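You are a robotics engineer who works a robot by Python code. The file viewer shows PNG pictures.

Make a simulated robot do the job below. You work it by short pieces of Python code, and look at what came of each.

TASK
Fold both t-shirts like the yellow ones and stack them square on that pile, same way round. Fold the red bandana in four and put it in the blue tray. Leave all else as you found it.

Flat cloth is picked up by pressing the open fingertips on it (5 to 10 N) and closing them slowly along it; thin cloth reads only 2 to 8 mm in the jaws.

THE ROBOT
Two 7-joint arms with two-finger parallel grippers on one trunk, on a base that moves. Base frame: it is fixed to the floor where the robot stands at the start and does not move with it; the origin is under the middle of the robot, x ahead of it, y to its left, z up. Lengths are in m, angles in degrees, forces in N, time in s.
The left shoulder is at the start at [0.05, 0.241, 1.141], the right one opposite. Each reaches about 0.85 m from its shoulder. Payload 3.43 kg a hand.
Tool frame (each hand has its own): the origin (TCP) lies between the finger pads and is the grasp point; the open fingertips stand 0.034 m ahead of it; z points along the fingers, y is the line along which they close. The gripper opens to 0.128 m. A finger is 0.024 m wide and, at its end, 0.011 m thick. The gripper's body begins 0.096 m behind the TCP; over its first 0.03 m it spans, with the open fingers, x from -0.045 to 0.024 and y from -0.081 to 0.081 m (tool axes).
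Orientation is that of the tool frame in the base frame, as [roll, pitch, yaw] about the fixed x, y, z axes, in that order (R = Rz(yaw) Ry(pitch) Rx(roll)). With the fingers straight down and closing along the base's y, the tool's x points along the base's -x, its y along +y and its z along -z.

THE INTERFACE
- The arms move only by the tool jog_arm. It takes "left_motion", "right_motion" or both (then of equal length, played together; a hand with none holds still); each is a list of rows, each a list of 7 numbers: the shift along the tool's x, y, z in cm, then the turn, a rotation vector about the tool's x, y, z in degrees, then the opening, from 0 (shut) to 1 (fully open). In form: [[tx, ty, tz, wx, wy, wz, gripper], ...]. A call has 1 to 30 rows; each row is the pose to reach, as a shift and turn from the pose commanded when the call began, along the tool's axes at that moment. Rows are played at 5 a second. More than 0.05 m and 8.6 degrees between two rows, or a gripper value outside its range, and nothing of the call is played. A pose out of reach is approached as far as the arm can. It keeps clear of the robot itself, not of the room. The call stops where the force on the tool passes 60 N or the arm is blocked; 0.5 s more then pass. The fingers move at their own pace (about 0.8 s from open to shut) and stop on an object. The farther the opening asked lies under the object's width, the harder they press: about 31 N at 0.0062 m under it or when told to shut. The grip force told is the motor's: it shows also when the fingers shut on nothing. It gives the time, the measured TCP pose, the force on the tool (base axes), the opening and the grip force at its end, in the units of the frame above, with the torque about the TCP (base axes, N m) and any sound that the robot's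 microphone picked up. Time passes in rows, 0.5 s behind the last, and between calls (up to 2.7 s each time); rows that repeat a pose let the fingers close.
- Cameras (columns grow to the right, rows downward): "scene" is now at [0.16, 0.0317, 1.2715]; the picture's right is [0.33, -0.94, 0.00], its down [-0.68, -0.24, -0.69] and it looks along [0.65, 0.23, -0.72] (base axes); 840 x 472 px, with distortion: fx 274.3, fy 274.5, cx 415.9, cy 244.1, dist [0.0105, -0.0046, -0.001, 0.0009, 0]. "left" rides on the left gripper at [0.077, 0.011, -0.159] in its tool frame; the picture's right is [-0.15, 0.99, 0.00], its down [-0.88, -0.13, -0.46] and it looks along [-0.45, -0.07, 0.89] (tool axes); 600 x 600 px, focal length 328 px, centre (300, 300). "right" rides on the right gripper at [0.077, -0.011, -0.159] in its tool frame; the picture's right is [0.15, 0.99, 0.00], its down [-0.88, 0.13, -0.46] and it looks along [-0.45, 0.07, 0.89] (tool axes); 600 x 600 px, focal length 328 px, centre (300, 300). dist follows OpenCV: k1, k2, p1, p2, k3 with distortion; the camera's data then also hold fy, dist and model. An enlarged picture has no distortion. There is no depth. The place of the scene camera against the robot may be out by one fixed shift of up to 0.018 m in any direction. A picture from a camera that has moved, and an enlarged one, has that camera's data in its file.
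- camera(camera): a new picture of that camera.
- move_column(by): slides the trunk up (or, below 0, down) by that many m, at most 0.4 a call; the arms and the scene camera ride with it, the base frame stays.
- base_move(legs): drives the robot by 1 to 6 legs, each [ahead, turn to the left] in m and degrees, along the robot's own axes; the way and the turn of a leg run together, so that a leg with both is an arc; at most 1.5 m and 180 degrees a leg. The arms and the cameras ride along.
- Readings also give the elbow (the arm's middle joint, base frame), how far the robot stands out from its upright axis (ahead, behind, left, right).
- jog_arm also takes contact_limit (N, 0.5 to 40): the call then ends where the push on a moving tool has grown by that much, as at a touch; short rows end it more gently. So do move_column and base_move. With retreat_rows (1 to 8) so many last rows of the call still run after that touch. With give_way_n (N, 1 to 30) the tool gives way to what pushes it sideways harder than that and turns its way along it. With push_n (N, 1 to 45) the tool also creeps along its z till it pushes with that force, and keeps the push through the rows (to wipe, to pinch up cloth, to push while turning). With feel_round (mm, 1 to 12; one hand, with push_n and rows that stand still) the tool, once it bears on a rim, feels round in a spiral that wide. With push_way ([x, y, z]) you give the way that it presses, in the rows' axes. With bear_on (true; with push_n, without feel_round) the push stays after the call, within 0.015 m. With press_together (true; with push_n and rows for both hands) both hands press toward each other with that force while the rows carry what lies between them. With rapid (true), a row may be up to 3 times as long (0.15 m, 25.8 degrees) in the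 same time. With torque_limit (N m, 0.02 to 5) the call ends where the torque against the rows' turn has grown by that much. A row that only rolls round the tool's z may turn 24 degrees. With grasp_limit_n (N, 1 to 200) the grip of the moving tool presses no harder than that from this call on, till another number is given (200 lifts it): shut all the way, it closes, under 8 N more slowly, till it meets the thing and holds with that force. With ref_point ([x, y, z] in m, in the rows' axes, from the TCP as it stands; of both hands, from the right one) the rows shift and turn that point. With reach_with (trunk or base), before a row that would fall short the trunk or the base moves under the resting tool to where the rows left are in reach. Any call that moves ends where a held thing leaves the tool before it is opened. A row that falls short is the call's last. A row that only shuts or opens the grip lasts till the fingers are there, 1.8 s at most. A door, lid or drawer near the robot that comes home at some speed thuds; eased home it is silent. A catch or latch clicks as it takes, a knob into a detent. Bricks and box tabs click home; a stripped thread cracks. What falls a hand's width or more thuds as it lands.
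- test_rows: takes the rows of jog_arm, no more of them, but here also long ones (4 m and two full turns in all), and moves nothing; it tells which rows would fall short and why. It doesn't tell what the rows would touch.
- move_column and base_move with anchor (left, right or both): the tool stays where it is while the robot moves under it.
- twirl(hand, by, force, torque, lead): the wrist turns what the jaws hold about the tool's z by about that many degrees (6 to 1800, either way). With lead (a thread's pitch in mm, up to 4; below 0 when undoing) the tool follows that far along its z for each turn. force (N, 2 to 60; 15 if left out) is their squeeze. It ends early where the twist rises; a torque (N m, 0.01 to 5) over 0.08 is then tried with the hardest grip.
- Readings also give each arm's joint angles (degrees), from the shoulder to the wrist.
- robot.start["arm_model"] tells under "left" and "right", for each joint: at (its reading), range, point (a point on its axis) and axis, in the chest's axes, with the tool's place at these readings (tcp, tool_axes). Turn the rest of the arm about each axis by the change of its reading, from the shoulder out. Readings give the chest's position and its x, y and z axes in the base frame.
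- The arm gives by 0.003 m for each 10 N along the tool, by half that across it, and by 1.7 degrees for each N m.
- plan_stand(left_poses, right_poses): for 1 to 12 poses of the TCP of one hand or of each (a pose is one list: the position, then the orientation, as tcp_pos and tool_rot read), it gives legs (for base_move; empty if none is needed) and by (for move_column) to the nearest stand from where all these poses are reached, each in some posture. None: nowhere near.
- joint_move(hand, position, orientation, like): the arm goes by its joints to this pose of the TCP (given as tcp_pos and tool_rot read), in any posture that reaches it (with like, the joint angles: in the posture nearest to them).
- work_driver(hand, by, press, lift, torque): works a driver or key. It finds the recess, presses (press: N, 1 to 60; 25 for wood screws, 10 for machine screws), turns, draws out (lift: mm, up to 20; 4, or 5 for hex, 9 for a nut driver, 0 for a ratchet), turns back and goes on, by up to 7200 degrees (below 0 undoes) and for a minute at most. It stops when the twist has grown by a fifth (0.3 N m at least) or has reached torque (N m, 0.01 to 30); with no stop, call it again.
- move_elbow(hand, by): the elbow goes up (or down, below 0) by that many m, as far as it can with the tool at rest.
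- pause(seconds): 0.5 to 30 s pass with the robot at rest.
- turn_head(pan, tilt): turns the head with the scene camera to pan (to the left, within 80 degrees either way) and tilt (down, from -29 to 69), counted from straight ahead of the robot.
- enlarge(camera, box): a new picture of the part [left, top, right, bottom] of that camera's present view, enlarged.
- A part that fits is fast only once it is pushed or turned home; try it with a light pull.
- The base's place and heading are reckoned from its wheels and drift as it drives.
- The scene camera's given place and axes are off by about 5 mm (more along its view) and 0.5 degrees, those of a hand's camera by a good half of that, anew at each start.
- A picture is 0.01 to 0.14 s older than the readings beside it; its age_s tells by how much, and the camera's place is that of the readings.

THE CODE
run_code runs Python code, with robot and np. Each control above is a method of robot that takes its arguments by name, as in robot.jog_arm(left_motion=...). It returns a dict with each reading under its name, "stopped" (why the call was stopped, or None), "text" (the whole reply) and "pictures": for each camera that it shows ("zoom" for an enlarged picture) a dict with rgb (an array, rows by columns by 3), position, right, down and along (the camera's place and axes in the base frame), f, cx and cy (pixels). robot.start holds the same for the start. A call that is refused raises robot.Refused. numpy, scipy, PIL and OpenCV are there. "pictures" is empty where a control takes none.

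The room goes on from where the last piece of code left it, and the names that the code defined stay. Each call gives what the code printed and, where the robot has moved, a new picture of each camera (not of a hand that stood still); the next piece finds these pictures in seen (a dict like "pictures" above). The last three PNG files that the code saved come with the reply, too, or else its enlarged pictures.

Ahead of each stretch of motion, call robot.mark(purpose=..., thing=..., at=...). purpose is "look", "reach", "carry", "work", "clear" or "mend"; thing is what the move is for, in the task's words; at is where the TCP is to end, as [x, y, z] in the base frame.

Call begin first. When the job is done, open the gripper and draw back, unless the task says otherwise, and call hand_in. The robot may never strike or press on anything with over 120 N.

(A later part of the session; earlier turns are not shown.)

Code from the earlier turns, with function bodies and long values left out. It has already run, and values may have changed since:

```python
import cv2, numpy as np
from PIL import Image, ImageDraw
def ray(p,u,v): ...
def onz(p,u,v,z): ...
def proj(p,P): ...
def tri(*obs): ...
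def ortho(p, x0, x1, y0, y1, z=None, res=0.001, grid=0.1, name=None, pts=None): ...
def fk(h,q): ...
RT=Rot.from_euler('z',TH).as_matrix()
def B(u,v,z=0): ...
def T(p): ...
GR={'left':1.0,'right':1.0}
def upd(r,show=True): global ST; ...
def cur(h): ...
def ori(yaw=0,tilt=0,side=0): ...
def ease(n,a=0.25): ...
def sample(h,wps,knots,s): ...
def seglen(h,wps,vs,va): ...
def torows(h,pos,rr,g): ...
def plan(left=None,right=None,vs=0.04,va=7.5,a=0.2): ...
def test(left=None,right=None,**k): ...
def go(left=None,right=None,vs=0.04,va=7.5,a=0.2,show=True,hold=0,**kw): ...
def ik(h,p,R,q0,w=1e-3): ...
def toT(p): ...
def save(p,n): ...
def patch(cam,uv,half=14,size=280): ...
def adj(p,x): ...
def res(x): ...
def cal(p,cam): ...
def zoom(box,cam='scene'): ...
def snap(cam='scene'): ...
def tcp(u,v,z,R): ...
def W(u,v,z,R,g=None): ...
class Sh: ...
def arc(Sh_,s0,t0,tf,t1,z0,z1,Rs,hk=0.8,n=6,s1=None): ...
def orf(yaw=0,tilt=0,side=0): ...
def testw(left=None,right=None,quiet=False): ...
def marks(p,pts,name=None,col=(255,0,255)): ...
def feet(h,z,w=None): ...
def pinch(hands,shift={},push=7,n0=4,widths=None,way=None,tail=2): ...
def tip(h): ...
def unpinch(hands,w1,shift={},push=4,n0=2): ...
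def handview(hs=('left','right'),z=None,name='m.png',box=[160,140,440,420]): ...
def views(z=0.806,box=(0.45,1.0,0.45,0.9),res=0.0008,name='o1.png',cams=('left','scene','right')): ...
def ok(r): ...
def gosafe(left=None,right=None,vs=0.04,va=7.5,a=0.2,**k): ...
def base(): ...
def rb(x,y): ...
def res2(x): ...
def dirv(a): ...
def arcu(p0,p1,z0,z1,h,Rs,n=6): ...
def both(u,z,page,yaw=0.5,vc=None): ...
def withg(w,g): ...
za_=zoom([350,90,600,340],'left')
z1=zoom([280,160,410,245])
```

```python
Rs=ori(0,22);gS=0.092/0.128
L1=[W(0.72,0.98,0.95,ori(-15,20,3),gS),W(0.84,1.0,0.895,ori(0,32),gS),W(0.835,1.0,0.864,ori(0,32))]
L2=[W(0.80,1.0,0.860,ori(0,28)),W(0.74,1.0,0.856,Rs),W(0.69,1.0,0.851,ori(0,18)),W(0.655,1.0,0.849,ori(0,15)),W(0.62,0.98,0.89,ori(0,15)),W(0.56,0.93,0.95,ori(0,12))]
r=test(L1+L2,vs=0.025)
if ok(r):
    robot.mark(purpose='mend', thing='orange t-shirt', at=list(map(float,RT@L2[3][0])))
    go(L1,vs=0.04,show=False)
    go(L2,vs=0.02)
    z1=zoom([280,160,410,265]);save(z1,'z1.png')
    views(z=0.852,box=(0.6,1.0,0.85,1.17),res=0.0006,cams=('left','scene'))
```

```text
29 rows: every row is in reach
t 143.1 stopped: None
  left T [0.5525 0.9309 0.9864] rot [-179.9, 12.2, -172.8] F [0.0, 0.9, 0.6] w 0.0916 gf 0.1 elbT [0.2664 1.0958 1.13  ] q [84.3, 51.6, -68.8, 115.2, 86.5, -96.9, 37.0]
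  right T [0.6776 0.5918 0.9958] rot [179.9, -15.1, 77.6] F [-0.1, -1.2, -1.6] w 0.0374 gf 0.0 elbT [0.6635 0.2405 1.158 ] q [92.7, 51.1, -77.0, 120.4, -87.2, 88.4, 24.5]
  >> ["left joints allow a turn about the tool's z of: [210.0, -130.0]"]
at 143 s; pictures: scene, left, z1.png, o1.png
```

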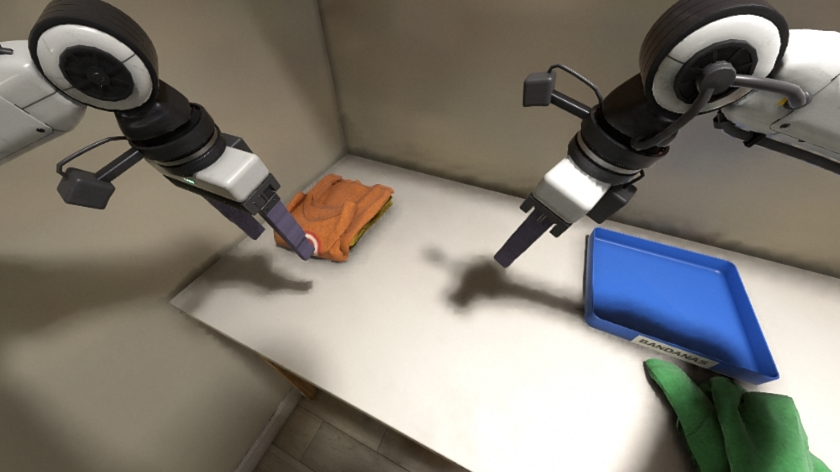

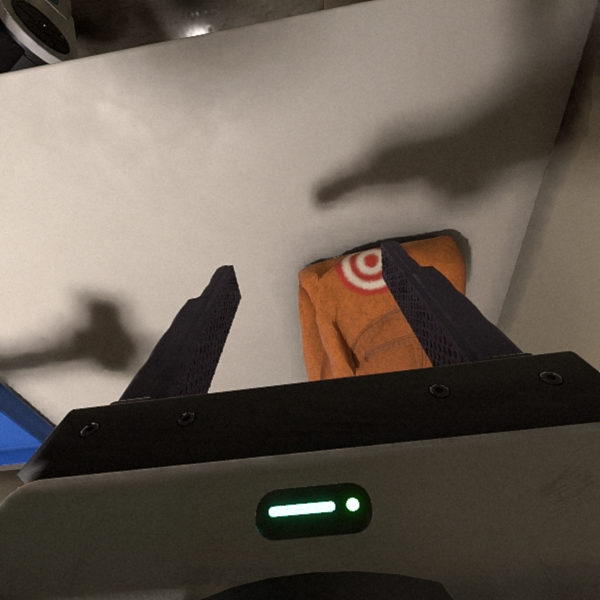

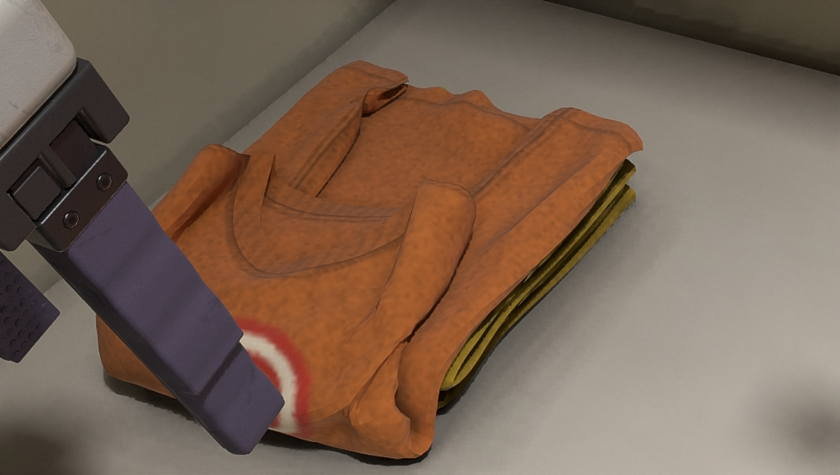

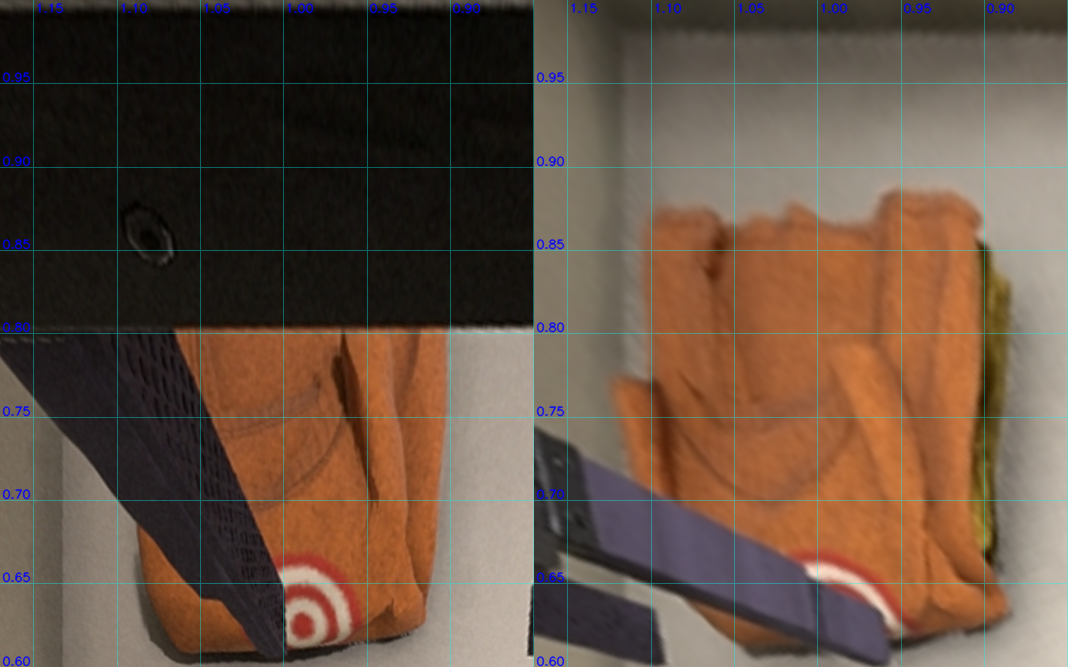

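```python
za_=zoom([280,200,490,410],'left');save(za_,'za.png')
z1=zoom([270,165,410,270]);save(z1,'z1.png')
```

```text
at 143 s; pictures: za.png, z1.png
```

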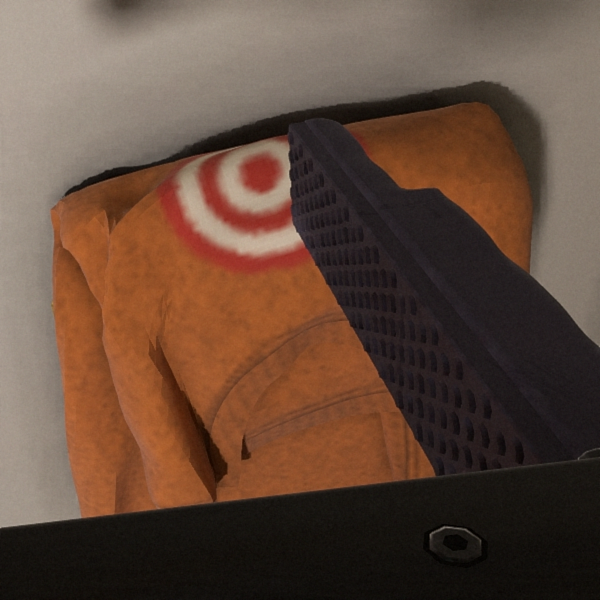

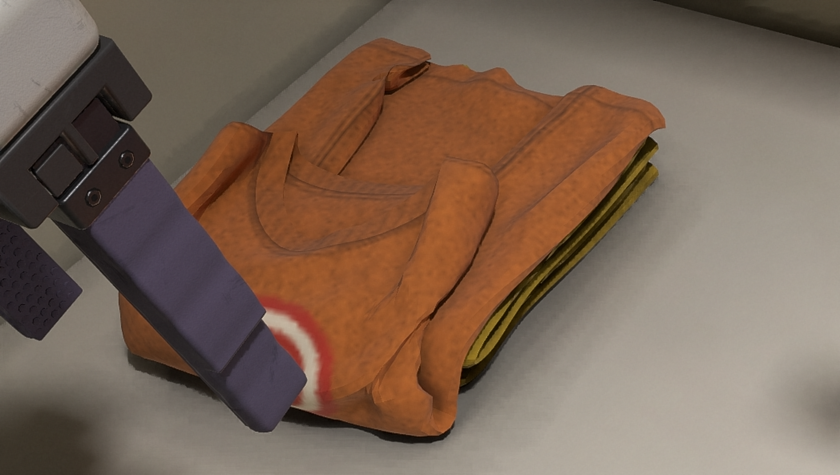

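```python
print('R shoulder',tri((z1,441,160),(za_,213,500)))
print('collar tip R?',tri((z1,425,213),(za_,243,440)))
print('near R',tri((z1,445,436),(za_,57,205)))
RL0=ori(0,28,0);RR0=orf(0,25,25)
L=[W(0.66,1.02,0.96,ori(0,22,0),0.45),W(0.735,1.07,0.925,RL0,0.45)]
Rr=[W(0.72,0.80,0.97,orf(30,20,15),0.45),W(0.755,0.945,0.925,RR0,0.45)]
robot.mark(purpose='mend', thing='orange t-shirt', at=list(map(float,RT@L[-1][0])))
gosafe(L,Rr)
z1=zoom([270,165,410,270]);save(z1,'z1.png')
za_=zoom([100,60,460,420],'left');zb_=zoom([100,60,460,420],'right')
Image.fromarray(np.hstack([za_['rgb'],zb_['rgb']])).save('m.png')
```

```text
R shoulder (array([0.753 , 0.9611, 0.8895]), [0.0004619246952996587, 0.00046192469529984456])
collar tip R? (array([0.7514, 0.9773, 0.8565]), [0.0038498915988444686, 0.0038498915988445016])
near R (array([0.6591, 0.9142, 0.804 ]), [0.00023226164830457264, 0.00023226164830457462])
t 146.1 stopped: None
  left T [0.7186 1.07   0.9603] rot [179.8, 27.8, -172.6] F [-0.3, 1.7, -0.5] w 0.0576 gf 0.2 elbT [0.314  1.0745 1.108 ] q [79.7, 41.7, -67.8, 74.1, 75.6, -74.8, 5.0]
  right T [0.7417 0.9315 0.9568] rot [-152.9, -22.7, -3.8] F [-1.4, 0.8, -1.1] w 0.0585 gf 0.1 elbT [0.63   0.5414 1.137 ] q [88.2, -7.1, -85.9, 60.0, -121.2, 71.0, 101.4]
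  >> ["left joints allow a turn about the tool's z of: [170.0, -170.0]", "right joints allow a turn about the tool's z of: [80.0, -270.0]"]
at 146 s; pictures: scene, right, left, z1.png, m.png
```

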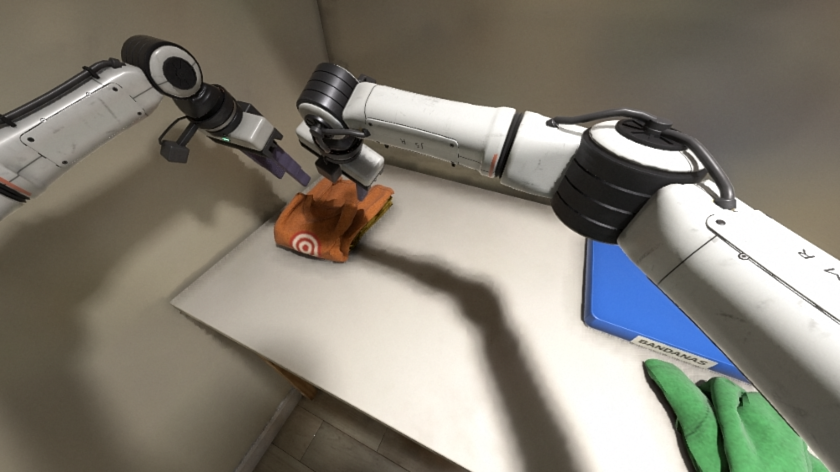

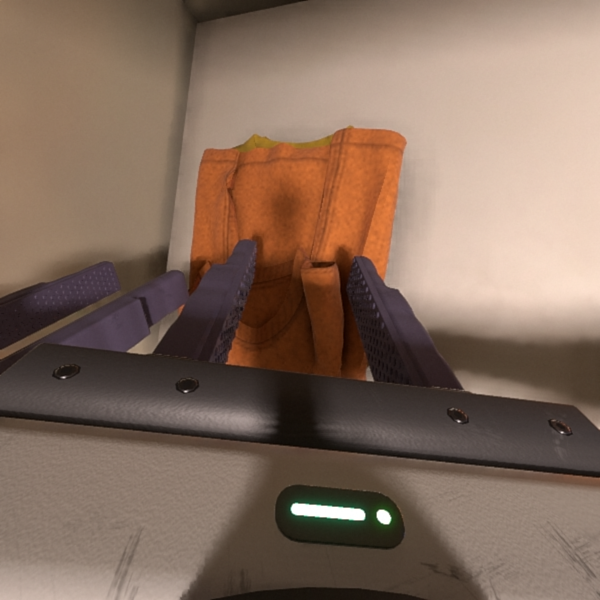

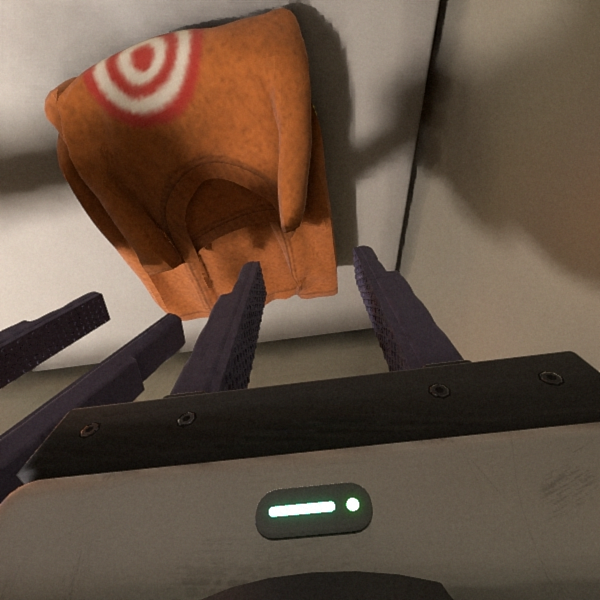

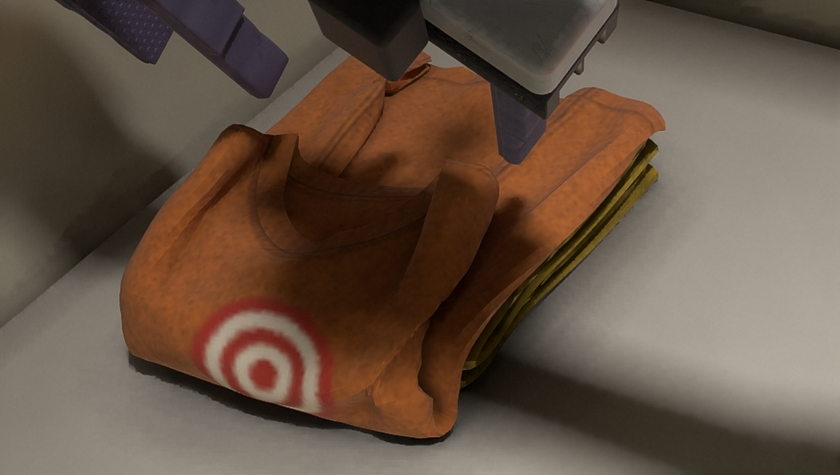

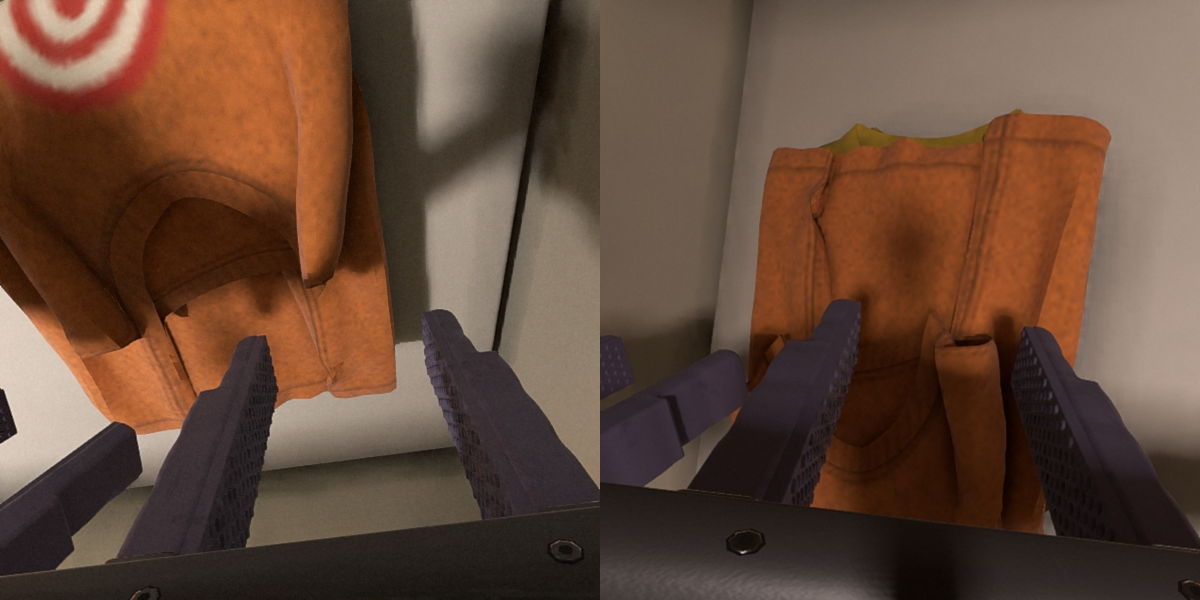

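```python
for n,obs in {'R top':[(z1,441,161),(za_,78,357),(zb_,335,348)],'R outer':[(z1,497,175),(zb_,394,341)],'R collar tip':[(za_,166,318),(zb_,331,311)],
 'L top':[(z1,236,124),(za_,322,286)],'L collar tip':[(z1,297,135),(za_,283,268)],'hem R':[(z1,665,126),(zb_,511,133)],'hem L':[(za_,396,390),(zb_,175,148)],
 'hem flapR':[(z1,588,87),(zb_,393,118)],'collar front':[(z1,305,252),(za_,205,170),(zb_,250,472)],'target':[(z1,266,376),(snap('left'),141,58)]}.items(): print(n,tri(*obs))
```

```text
R top (array([0.7507, 0.9541, 0.8988]), [0.004312195874206992, 0.005406853221805291, 0.007222077510692237])
R outer (array([0.7641, 0.9367, 0.8821]), [0.000669402749744837, 0.0006694027497448245])
R collar tip (array([0.7769, 0.9769, 0.8557]), [0.0033937274511454283, 0.0033937274511456343])
L top (array([0.7272, 1.0632, 0.8992]), [6.491945044270112e-05, 6.49194504426771e-05])
L collar tip (array([0.7403, 1.0456, 0.8806]), [0.0072412236537616175, 0.007241223653761447])
hem R (array([0.8724, 0.9017, 0.8489]), [1.858806758342305e-05, 1.8588067583340145e-05])
hem L (array([0.8689, 1.094 , 0.8539]), [0.0003204924907580292, 0.000320492490758424])
hem flapR (array([0.8826, 0.9594, 0.8515]), [0.002136399520733849, 0.0021363995207336643])
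collar front (array([0.694 , 1.0165, 0.8559]), [0.006092996403273852, 0.005979529704942349, 0.006889232216247043])
target (array([0.6365, 0.9924, 0.8369]), [0.0003503076985845629, 0.00035030769858449554])
at 146 s; pictures: none, as the robot has not moved
```

```python
RL0=ori(0,28,0);RR0=orf(0,25,18)
L=[W(0.722,1.064,0.90,RL0,0.36),W(0.718,1.064,0.872,RL0,0.36)]
Rr=[W(0.748,0.946,0.90,RR0,0.40),W(0.746,0.949,0.870,RR0,0.40)]
gosafe(L,Rr,vs=0.02,show=False)
pL=cur('left');pR=cur('right')
r=robot.jog_arm(left_motion=[[0]*6+[g] for g in (0.25,0.13,0,0,0)],right_motion=[[0]*6+[g] for g in (0.27,0.13,0,0,0)]);GR.update(left=0.,right=0.);upd(r)
z1=zoom([270,165,410,270]);save(z1,'z1.png')
za_=zoom([100,60,460,420],'left');zb_=zoom([100,60,460,420],'right')
Image.fromarray(np.hstack([za_['rgb'],zb_['rgb']])).save('m.png')
```

```text
t 154.0 stopped: None
  left T [0.7017 1.0638 0.9072] rot [-179.6, 28.0, -172.3] F [0.9, 1.5, 0.2] w 0.0038 gf 28.1 elbT [0.2926 1.0803 1.0841] q [72.9, 45.1, -68.2, 79.8, 73.3, -69.2, 7.4]
  right T [0.7311 0.9398 0.904 ] rot [-160.2, -23.6, -0.9] F [1.0, 0.7, 0.4] w 0.0046 gf 6.9 elbT [0.602  0.5743 1.119 ] q [84.9, -15.1, -89.4, 48.3, -120.8, 71.3, 97.0]
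  >> ['left_mean force: [0.86, 1.61, 0.16]', 'right_mean force: [1.23, 1.19, 0.33]', "left joints allow a turn about the tool's z of: [180.0, -170.0]", "right joints allow a turn about the tool's z of: [80.0, -270.0]"]
at 154 s; pictures: scene, right, left, z1.png, m.png
```

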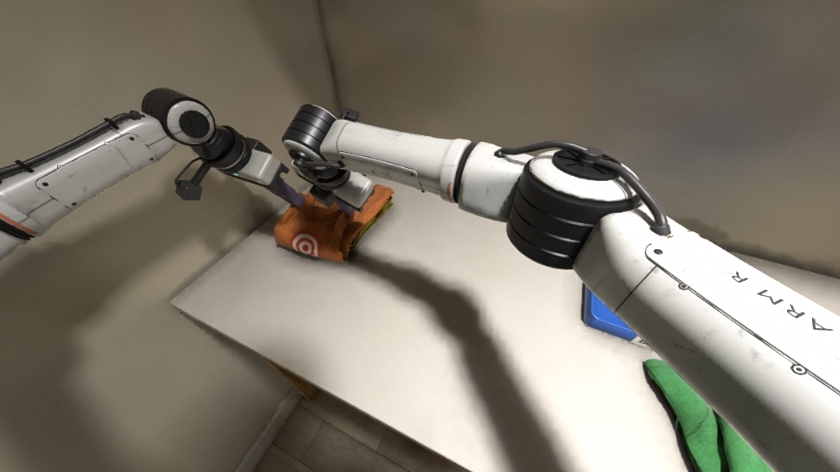

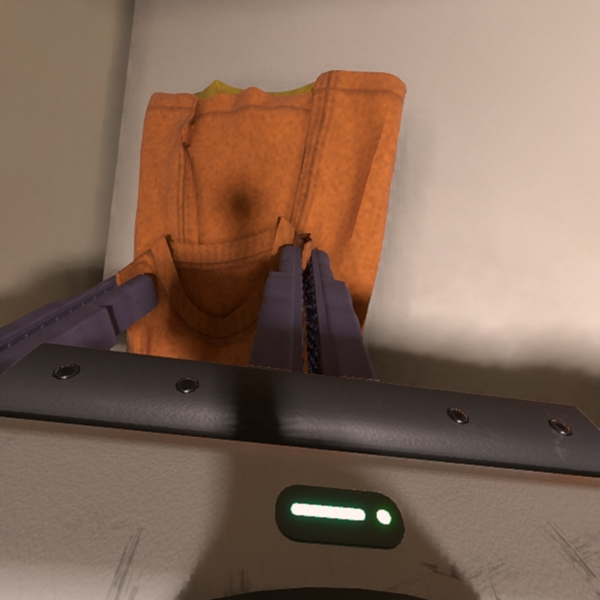

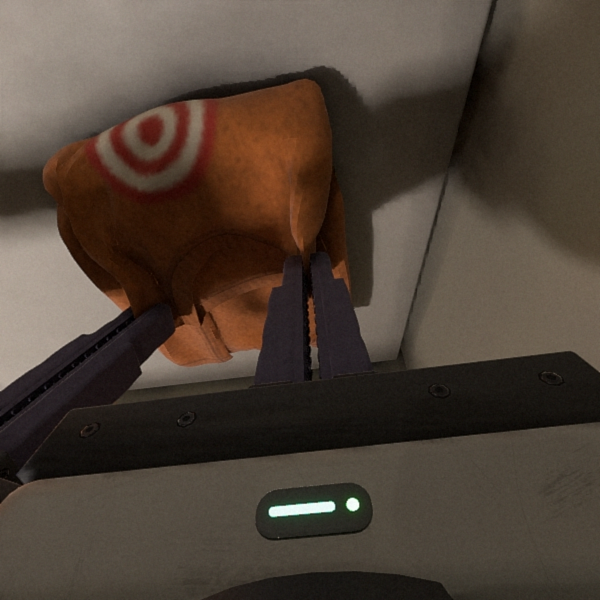

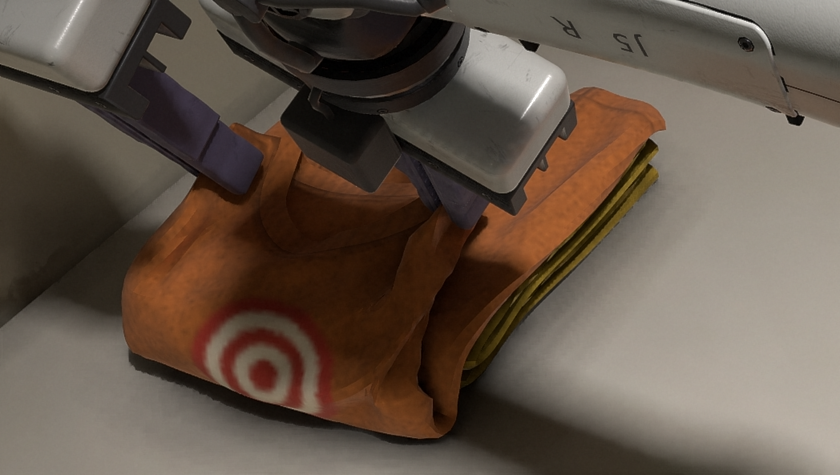

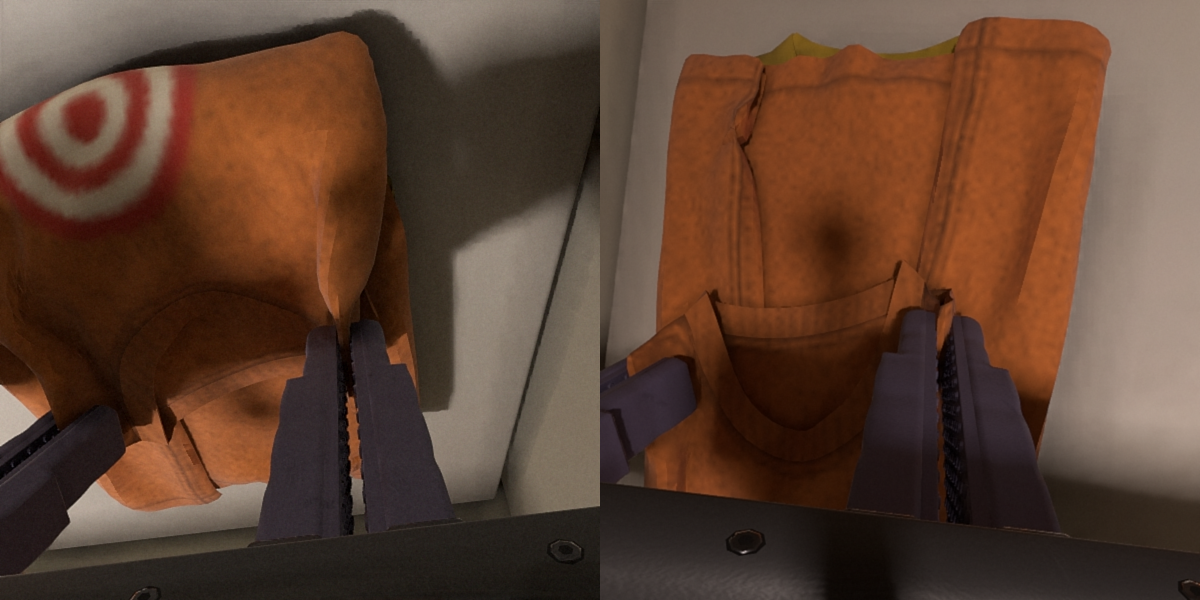

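```python
L=[W(0.745,1.064,0.895,ori(0,30,0)),W(0.81,1.063,0.895,ori(0,36,0)),W(0.858,1.062,0.868,ori(0,42,-4))]
Rr=[W(0.755,0.945,0.895,orf(0,27,22)),W(0.81,0.942,0.895,orf(0,31,30)),W(0.858,0.940,0.868,orf(0,35,38))]
gosafe(L,Rr,vs=0.02,va=4)
z1=zoom([270,155,410,270]);save(z1,'z1.png')
za_=zoom([0,0,460,460],'left');zb_=zoom([0,60,500,560],'right')
Image.fromarray(np.hstack([za_['rgb'],zb_['rgb']])).save('m.png')
```

```text
t 156.2 stopped: None
  left T [0.8358 1.0637 0.9008] rot [-175.2, 42.0, -169.5] F [-0.8, 1.4, 1.3] w 0.0038 gf 27.8 elbT [0.3825 1.0192 1.07  ] q [73.6, 24.7, -64.3, 46.3, 76.0, -51.4, -9.1]
  right T [0.8389 0.923  0.8952] rot [-136.6, -26.9, -15.8] F [-0.5, 1.6, -1.8] w 0.0046 gf 6.6 elbT [0.6435 0.5134 1.089 ] q [80.2, -1.2, -92.6, 55.5, -138.1, 49.0, 112.8]
  >> ["left joints allow a turn about the tool's z of: [160.0, -180.0]", "right joints allow a turn about the tool's z of: [80.0, -310.0]"]
at 156 s; pictures: scene, right, left, z1.png, m.png
```

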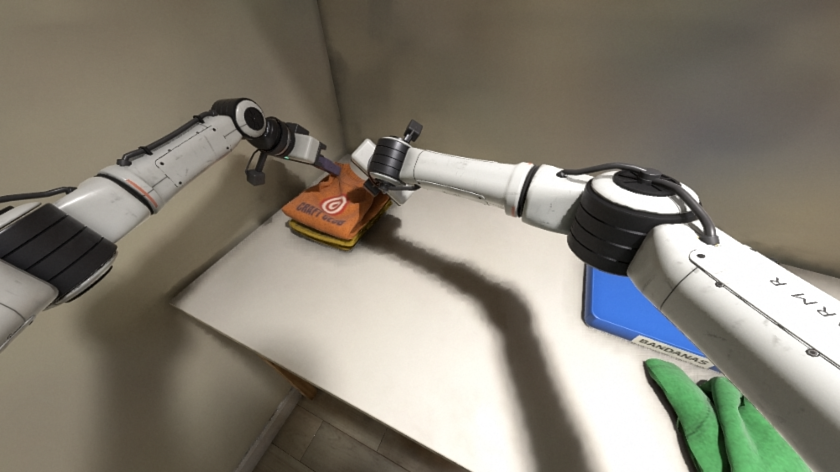

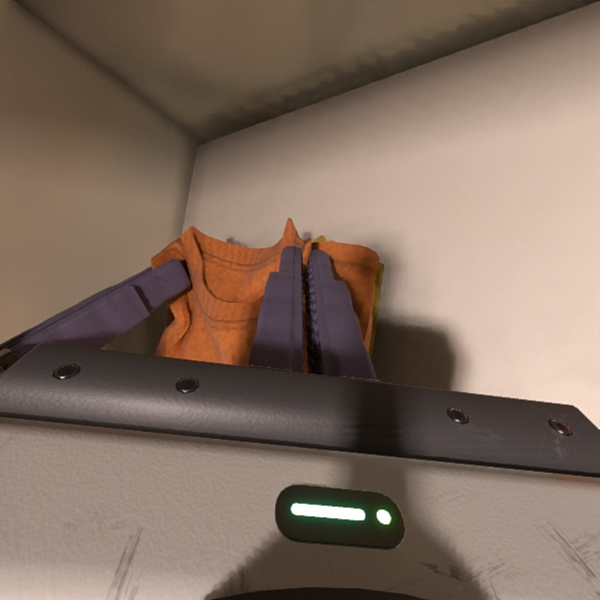

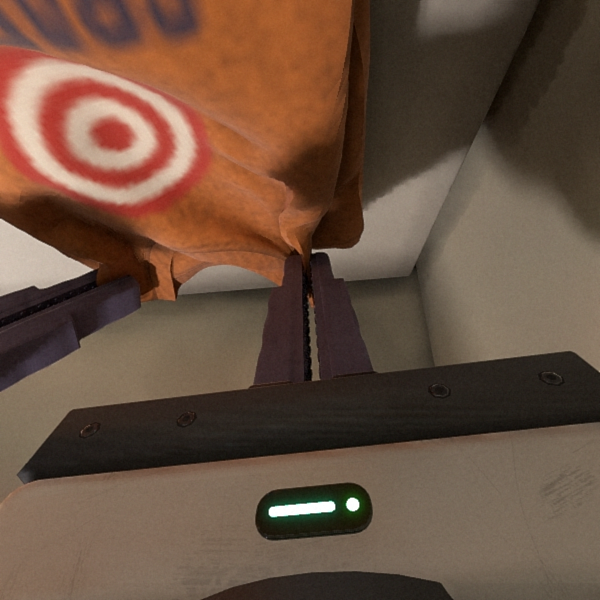

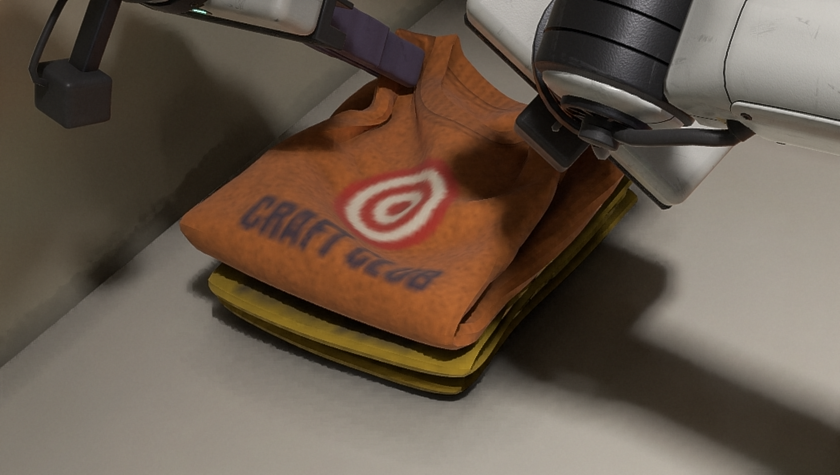

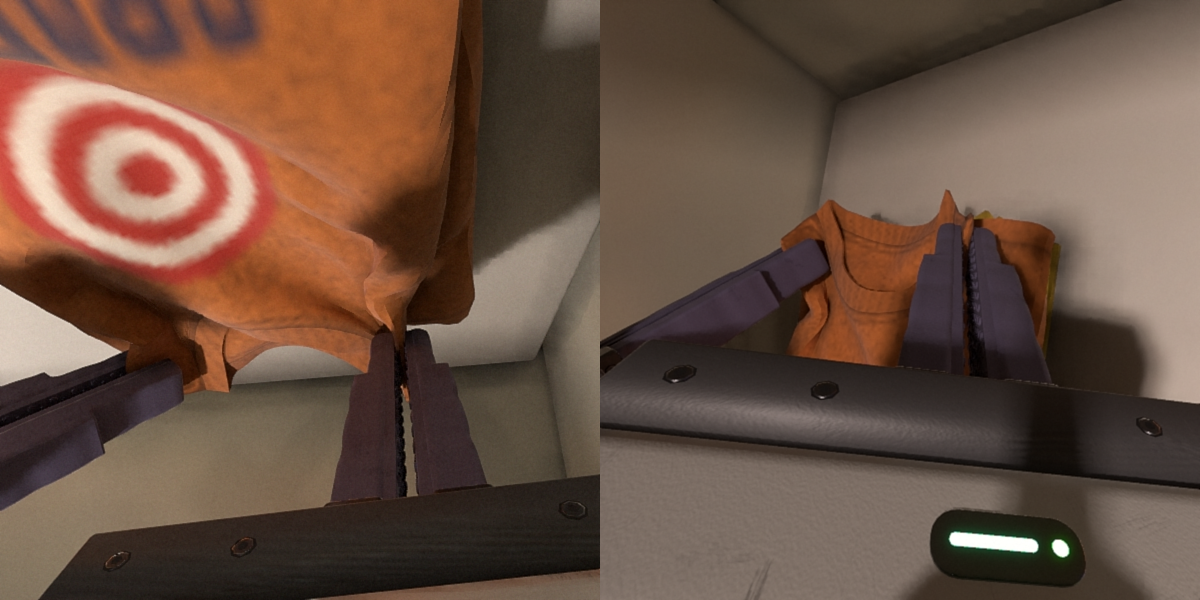

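```python
L0=[W(0.860,1.066,0.860,ori(0,42,-5),0.0)];R0_=[W(0.860,0.936,0.862,orf(0,35,40),0.0)]
L1=[W(0.860,1.070,0.860,ori(0,42,-2),0.13)];R1=[W(0.860,0.932,0.863,orf(0,35,34),0.13)]
L2=[W(0.860,1.092,0.860,ori(0,42,6),0.13),W(0.845,1.09,0.90,ori(0,42,6),0.13),W(0.70,1.02,0.97,ori(0,30,4),0.3),W(0.60,0.94,0.98,ori(10,20,0),0.3)]
R2=[W(0.860,0.905,0.863,orf(0,35,28),0.13),W(0.85,0.885,0.90,orf(0,33,28),0.13),W(0.79,0.72,0.96,orf(10,22,18),0.3),W(0.74,0.55,0.97,orf(25,12,5),0.3)]
r=test(L0+L1+L2,R0_+R1+R2,vs=0.03)
if ok(r):
    go(L0,R0_,vs=0.01,show=False)
    robot.mark(purpose='clear', thing='orange t-shirt', at=list(map(float,RT@L2[-1][0])))
    go(L1,R1,vs=0.01,va=4,hold=1,show=False)
    go(L2[:2],R2[:2],vs=0.018,va=5,show=False)
    go(L2[2:],R2[2:])
    z1=zoom([270,155,410,265]);save(z1,'z1.png')
    views(z=0.852,box=(0.6,1.0,0.85,1.17),res=0.0006,cams=('left','scene'))
```

```text
17 rows: every row is in reach
t 161.6 stopped: None
  left T [0.5883 0.9389 1.0155] rot [179.9, 20.3, -162.7] F [0.5, 1.3, 1.1] w 0.0378 gf 0.0 elbT [0.278  1.0923 1.139 ] q [87.2, 49.4, -68.3, 113.7, 80.8, -95.2, 46.9]
  right T [0.7363 0.5439 1.0064] rot [-175.1, -12.0, 31.6] F [-0.1, -0.3, -0.1] w 0.0374 gf 0.0 elbT [0.6491 0.2152 1.176 ] q [99.6, 56.2, -83.6, 114.1, -86.9, 90.5, 58.5]
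  >> ["left joints allow a turn about the tool's z of: [220.0, -130.0]", "right joints allow a turn about the tool's z of: [110.0, -230.0]"]
at 162 s; pictures: scene, right, left, z1.png, o1.png
```

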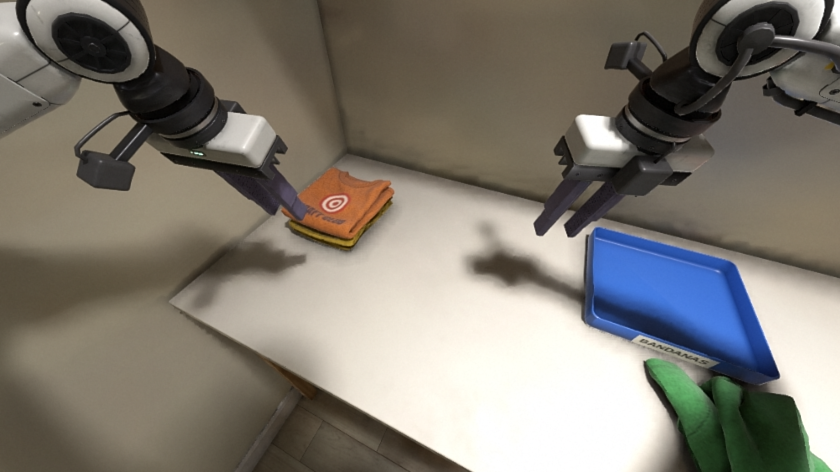

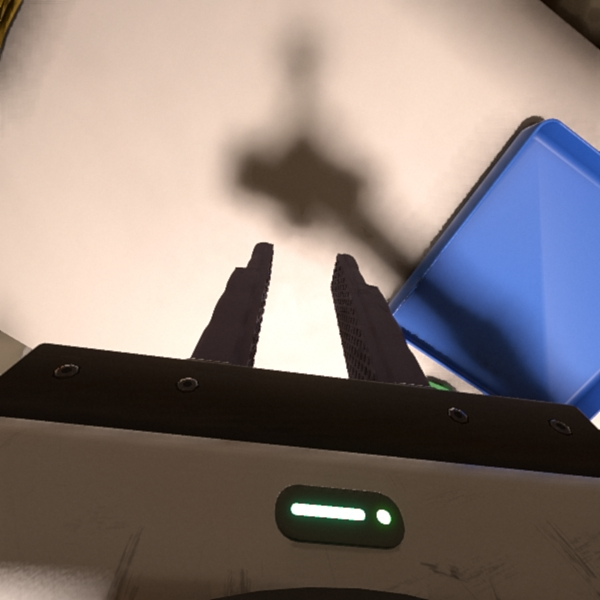

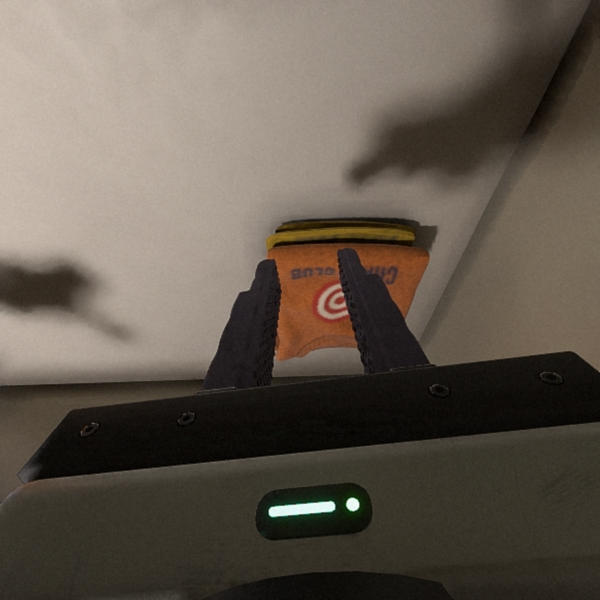

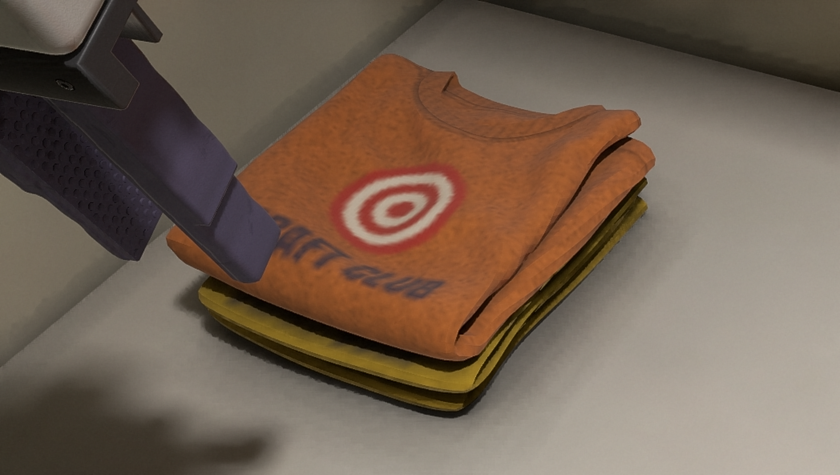

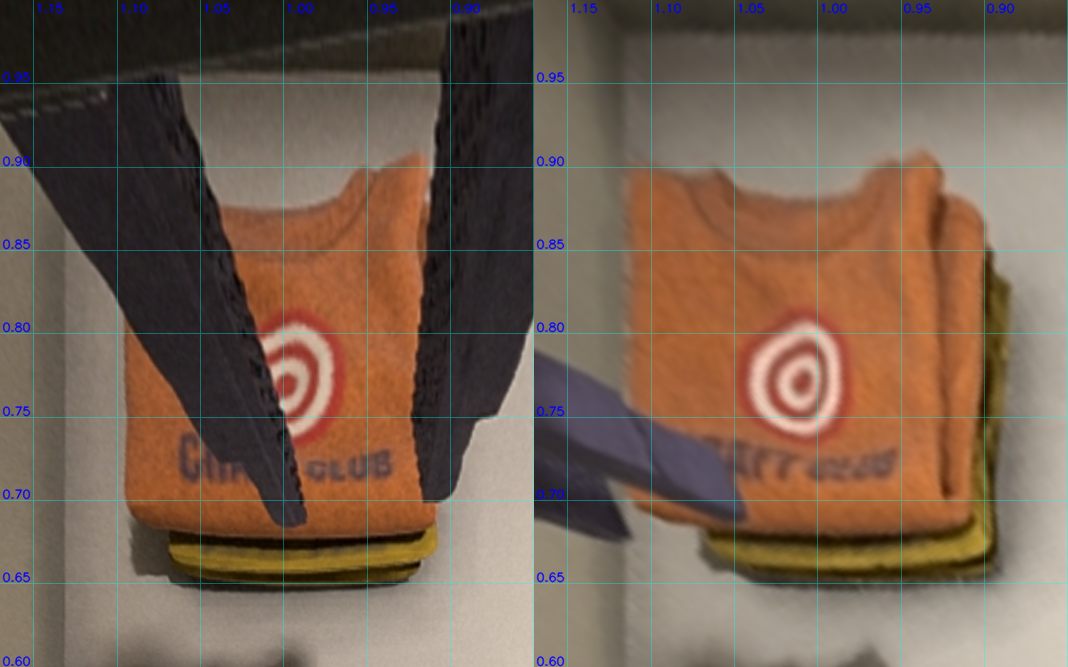

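```python
robot.mark(purpose='reach', thing='green t-shirt', at=list(map(float,RT@np.array([0.68,0.33,1.0]))))
upd(robot.base_move(legs=[[0,-25]]));print(base())
z1=zoom([500,265,700,440]);save(z1,'z1.png')
z2=zoom([110,195,290,310]);save(z2,'z2.png')
```

```text
t 163.3 stopped: None
  left T [0.7158 0.7533 1.0153] rot [-180.0, 20.0, 172.4] F [0.5, 0.1, 0.8] w 0.0378 gf 0.1 elbT [0.4998 1.0221 1.139 ] q [87.3, 49.1, -68.4, 113.2, 81.0, -95.4, 46.7]
  right T [0.6831 0.3333 1.0064] rot [-175.2, -12.0, 6.7] F [-0.7, 1.4, -1.3] w 0.0374 gf 0.1 elbT [0.4661 0.0716 1.176 ] q [99.6, 56.1, -83.6, 114.0, -86.9, 90.6, 58.6]
(array([0.2335, 0.5603]), -0.20000000000000018)
at 163 s; pictures: scene, right, left, z1.png, z2.png
```

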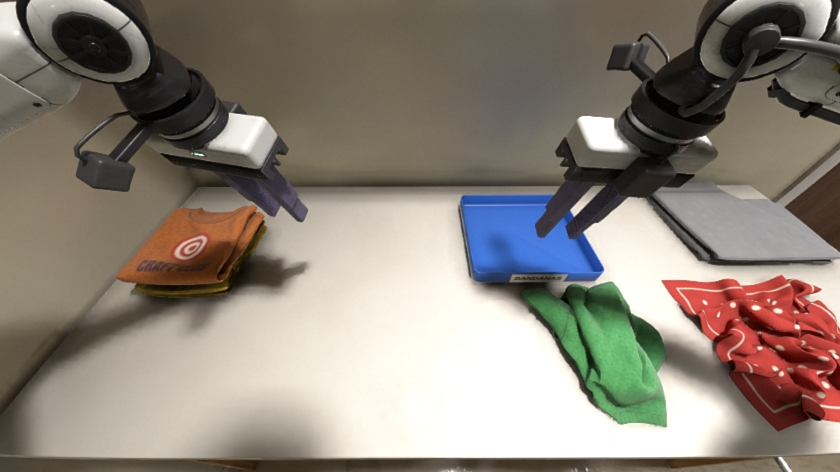

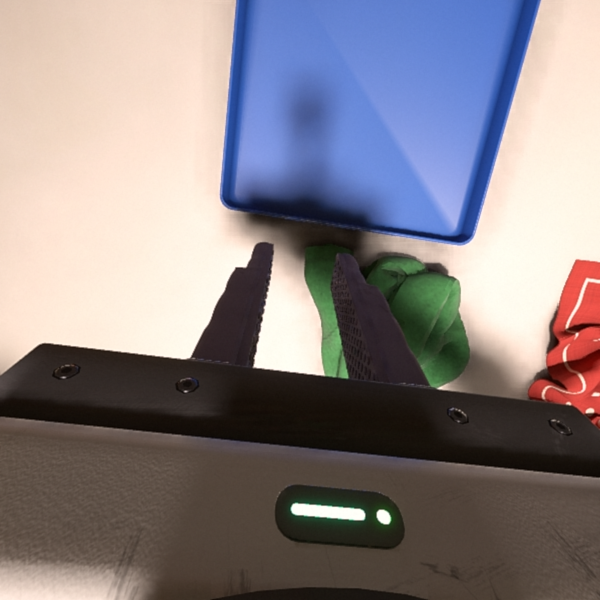

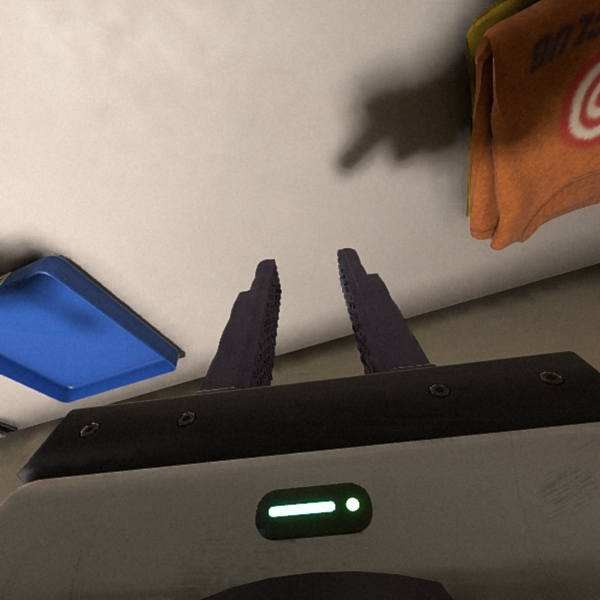

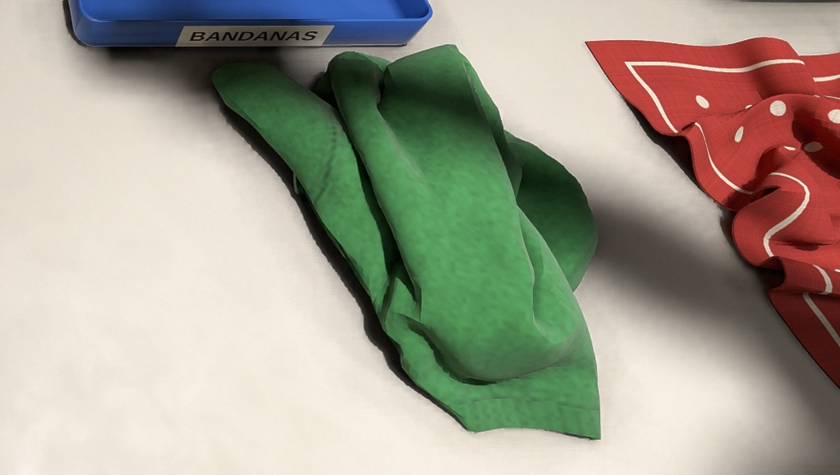

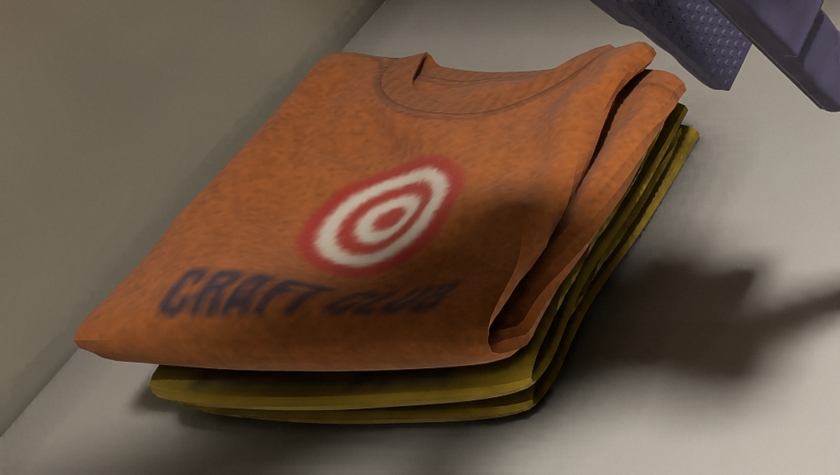

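```python
z1=zoom([505,270,645,360]);
im=np.clip((z1['rgb']/255.)**0.7*255,0,255).astype(np.uint8);Image.fromarray(im).save('z1.png')
z2=zoom([285,220,485,420],'right');im=np.clip((z2['rgb']/255.)**0.6*255,0,255).astype(np.uint8);Image.fromarray(im).save('z2.png')
ortho(zoom([500,265,700,440]),0.43,0.78,0.05,0.42,z=0.815,res=0.0005,grid=0.05,name='o2.png');
```

```text
at 163 s; pictures: z1.png, z2.png, o2.png
```

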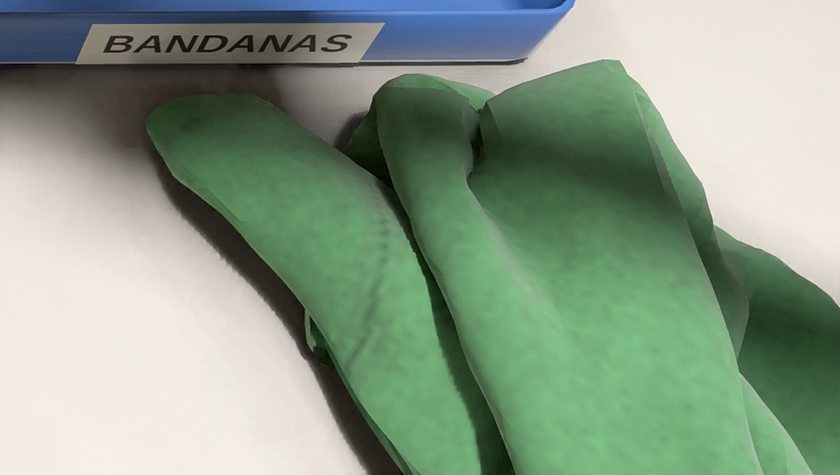

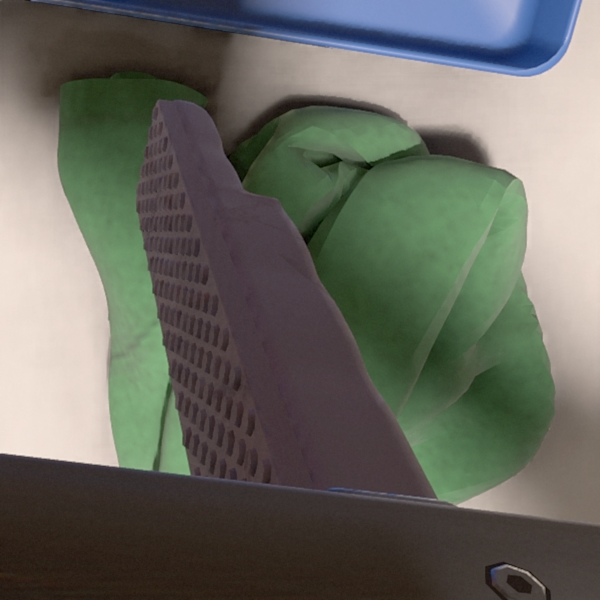

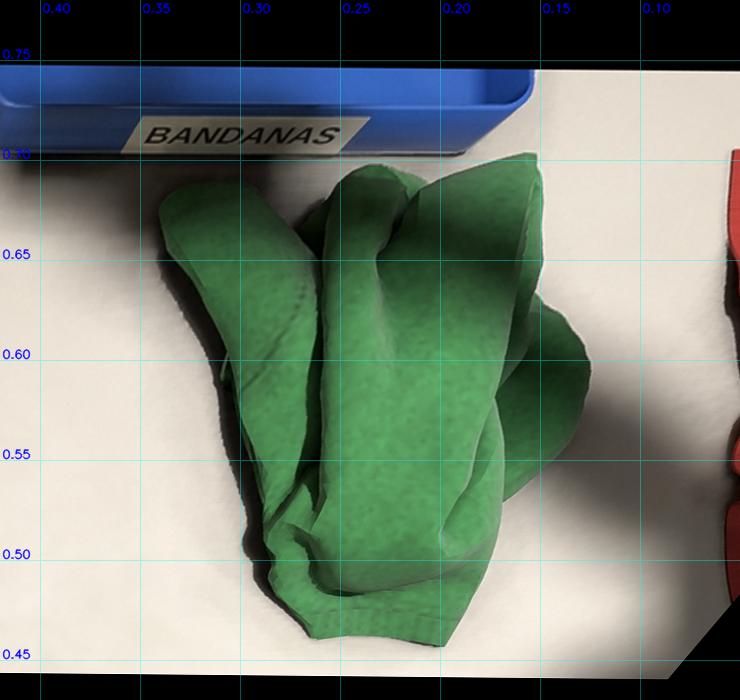

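```python
sc=snap();print(onz(sc,667,427,0.803),onz(sc,619,423,0.803))
RR0=orf(0,-5);gH=0.042/0.128
Rr=[W(0.55,0.26,0.92,orf(0,0),gH),W(0.478,0.222,0.845,RR0,gH)]
L=[W(0.68,0.90,0.97,ori(-10,25),0.4)]
robot.mark(purpose='reach', thing='green t-shirt', at=list(map(float,RT@Rr[-1][0])))
gosafe(None,Rr)
zr,=handview(('right',),z=0.803,box=[120,80,480,440])
```

```text
[0.4588 0.1884 0.803 ] [0.4643 0.2549 0.803 ]
t 166.0 stopped: None
  left T [0.7158 0.7527 1.0154] rot [-180.0, 20.0, 172.4] F [0.5, 0.1, 1.2] w 0.0378 gf 0.1 elbT [0.4998 1.0221 1.139 ] q [87.3, 49.1, -68.4, 113.2, 81.0, -95.3, 46.8]
  right T [0.4816 0.2223 0.8799] rot [-179.8, 4.8, 7.4] F [0.2, 1.2, -0.1] w 0.0405 gf 0.0 elbT [0.2914 0.0075 1.14  ] q [84.0, 91.4, -90.9, 140.8, -91.5, 88.5, 49.2]
  >> ["right joints allow a turn about the tool's z of: [120.0, -220.0]"]
at 166 s; pictures: scene, right, m.png
```

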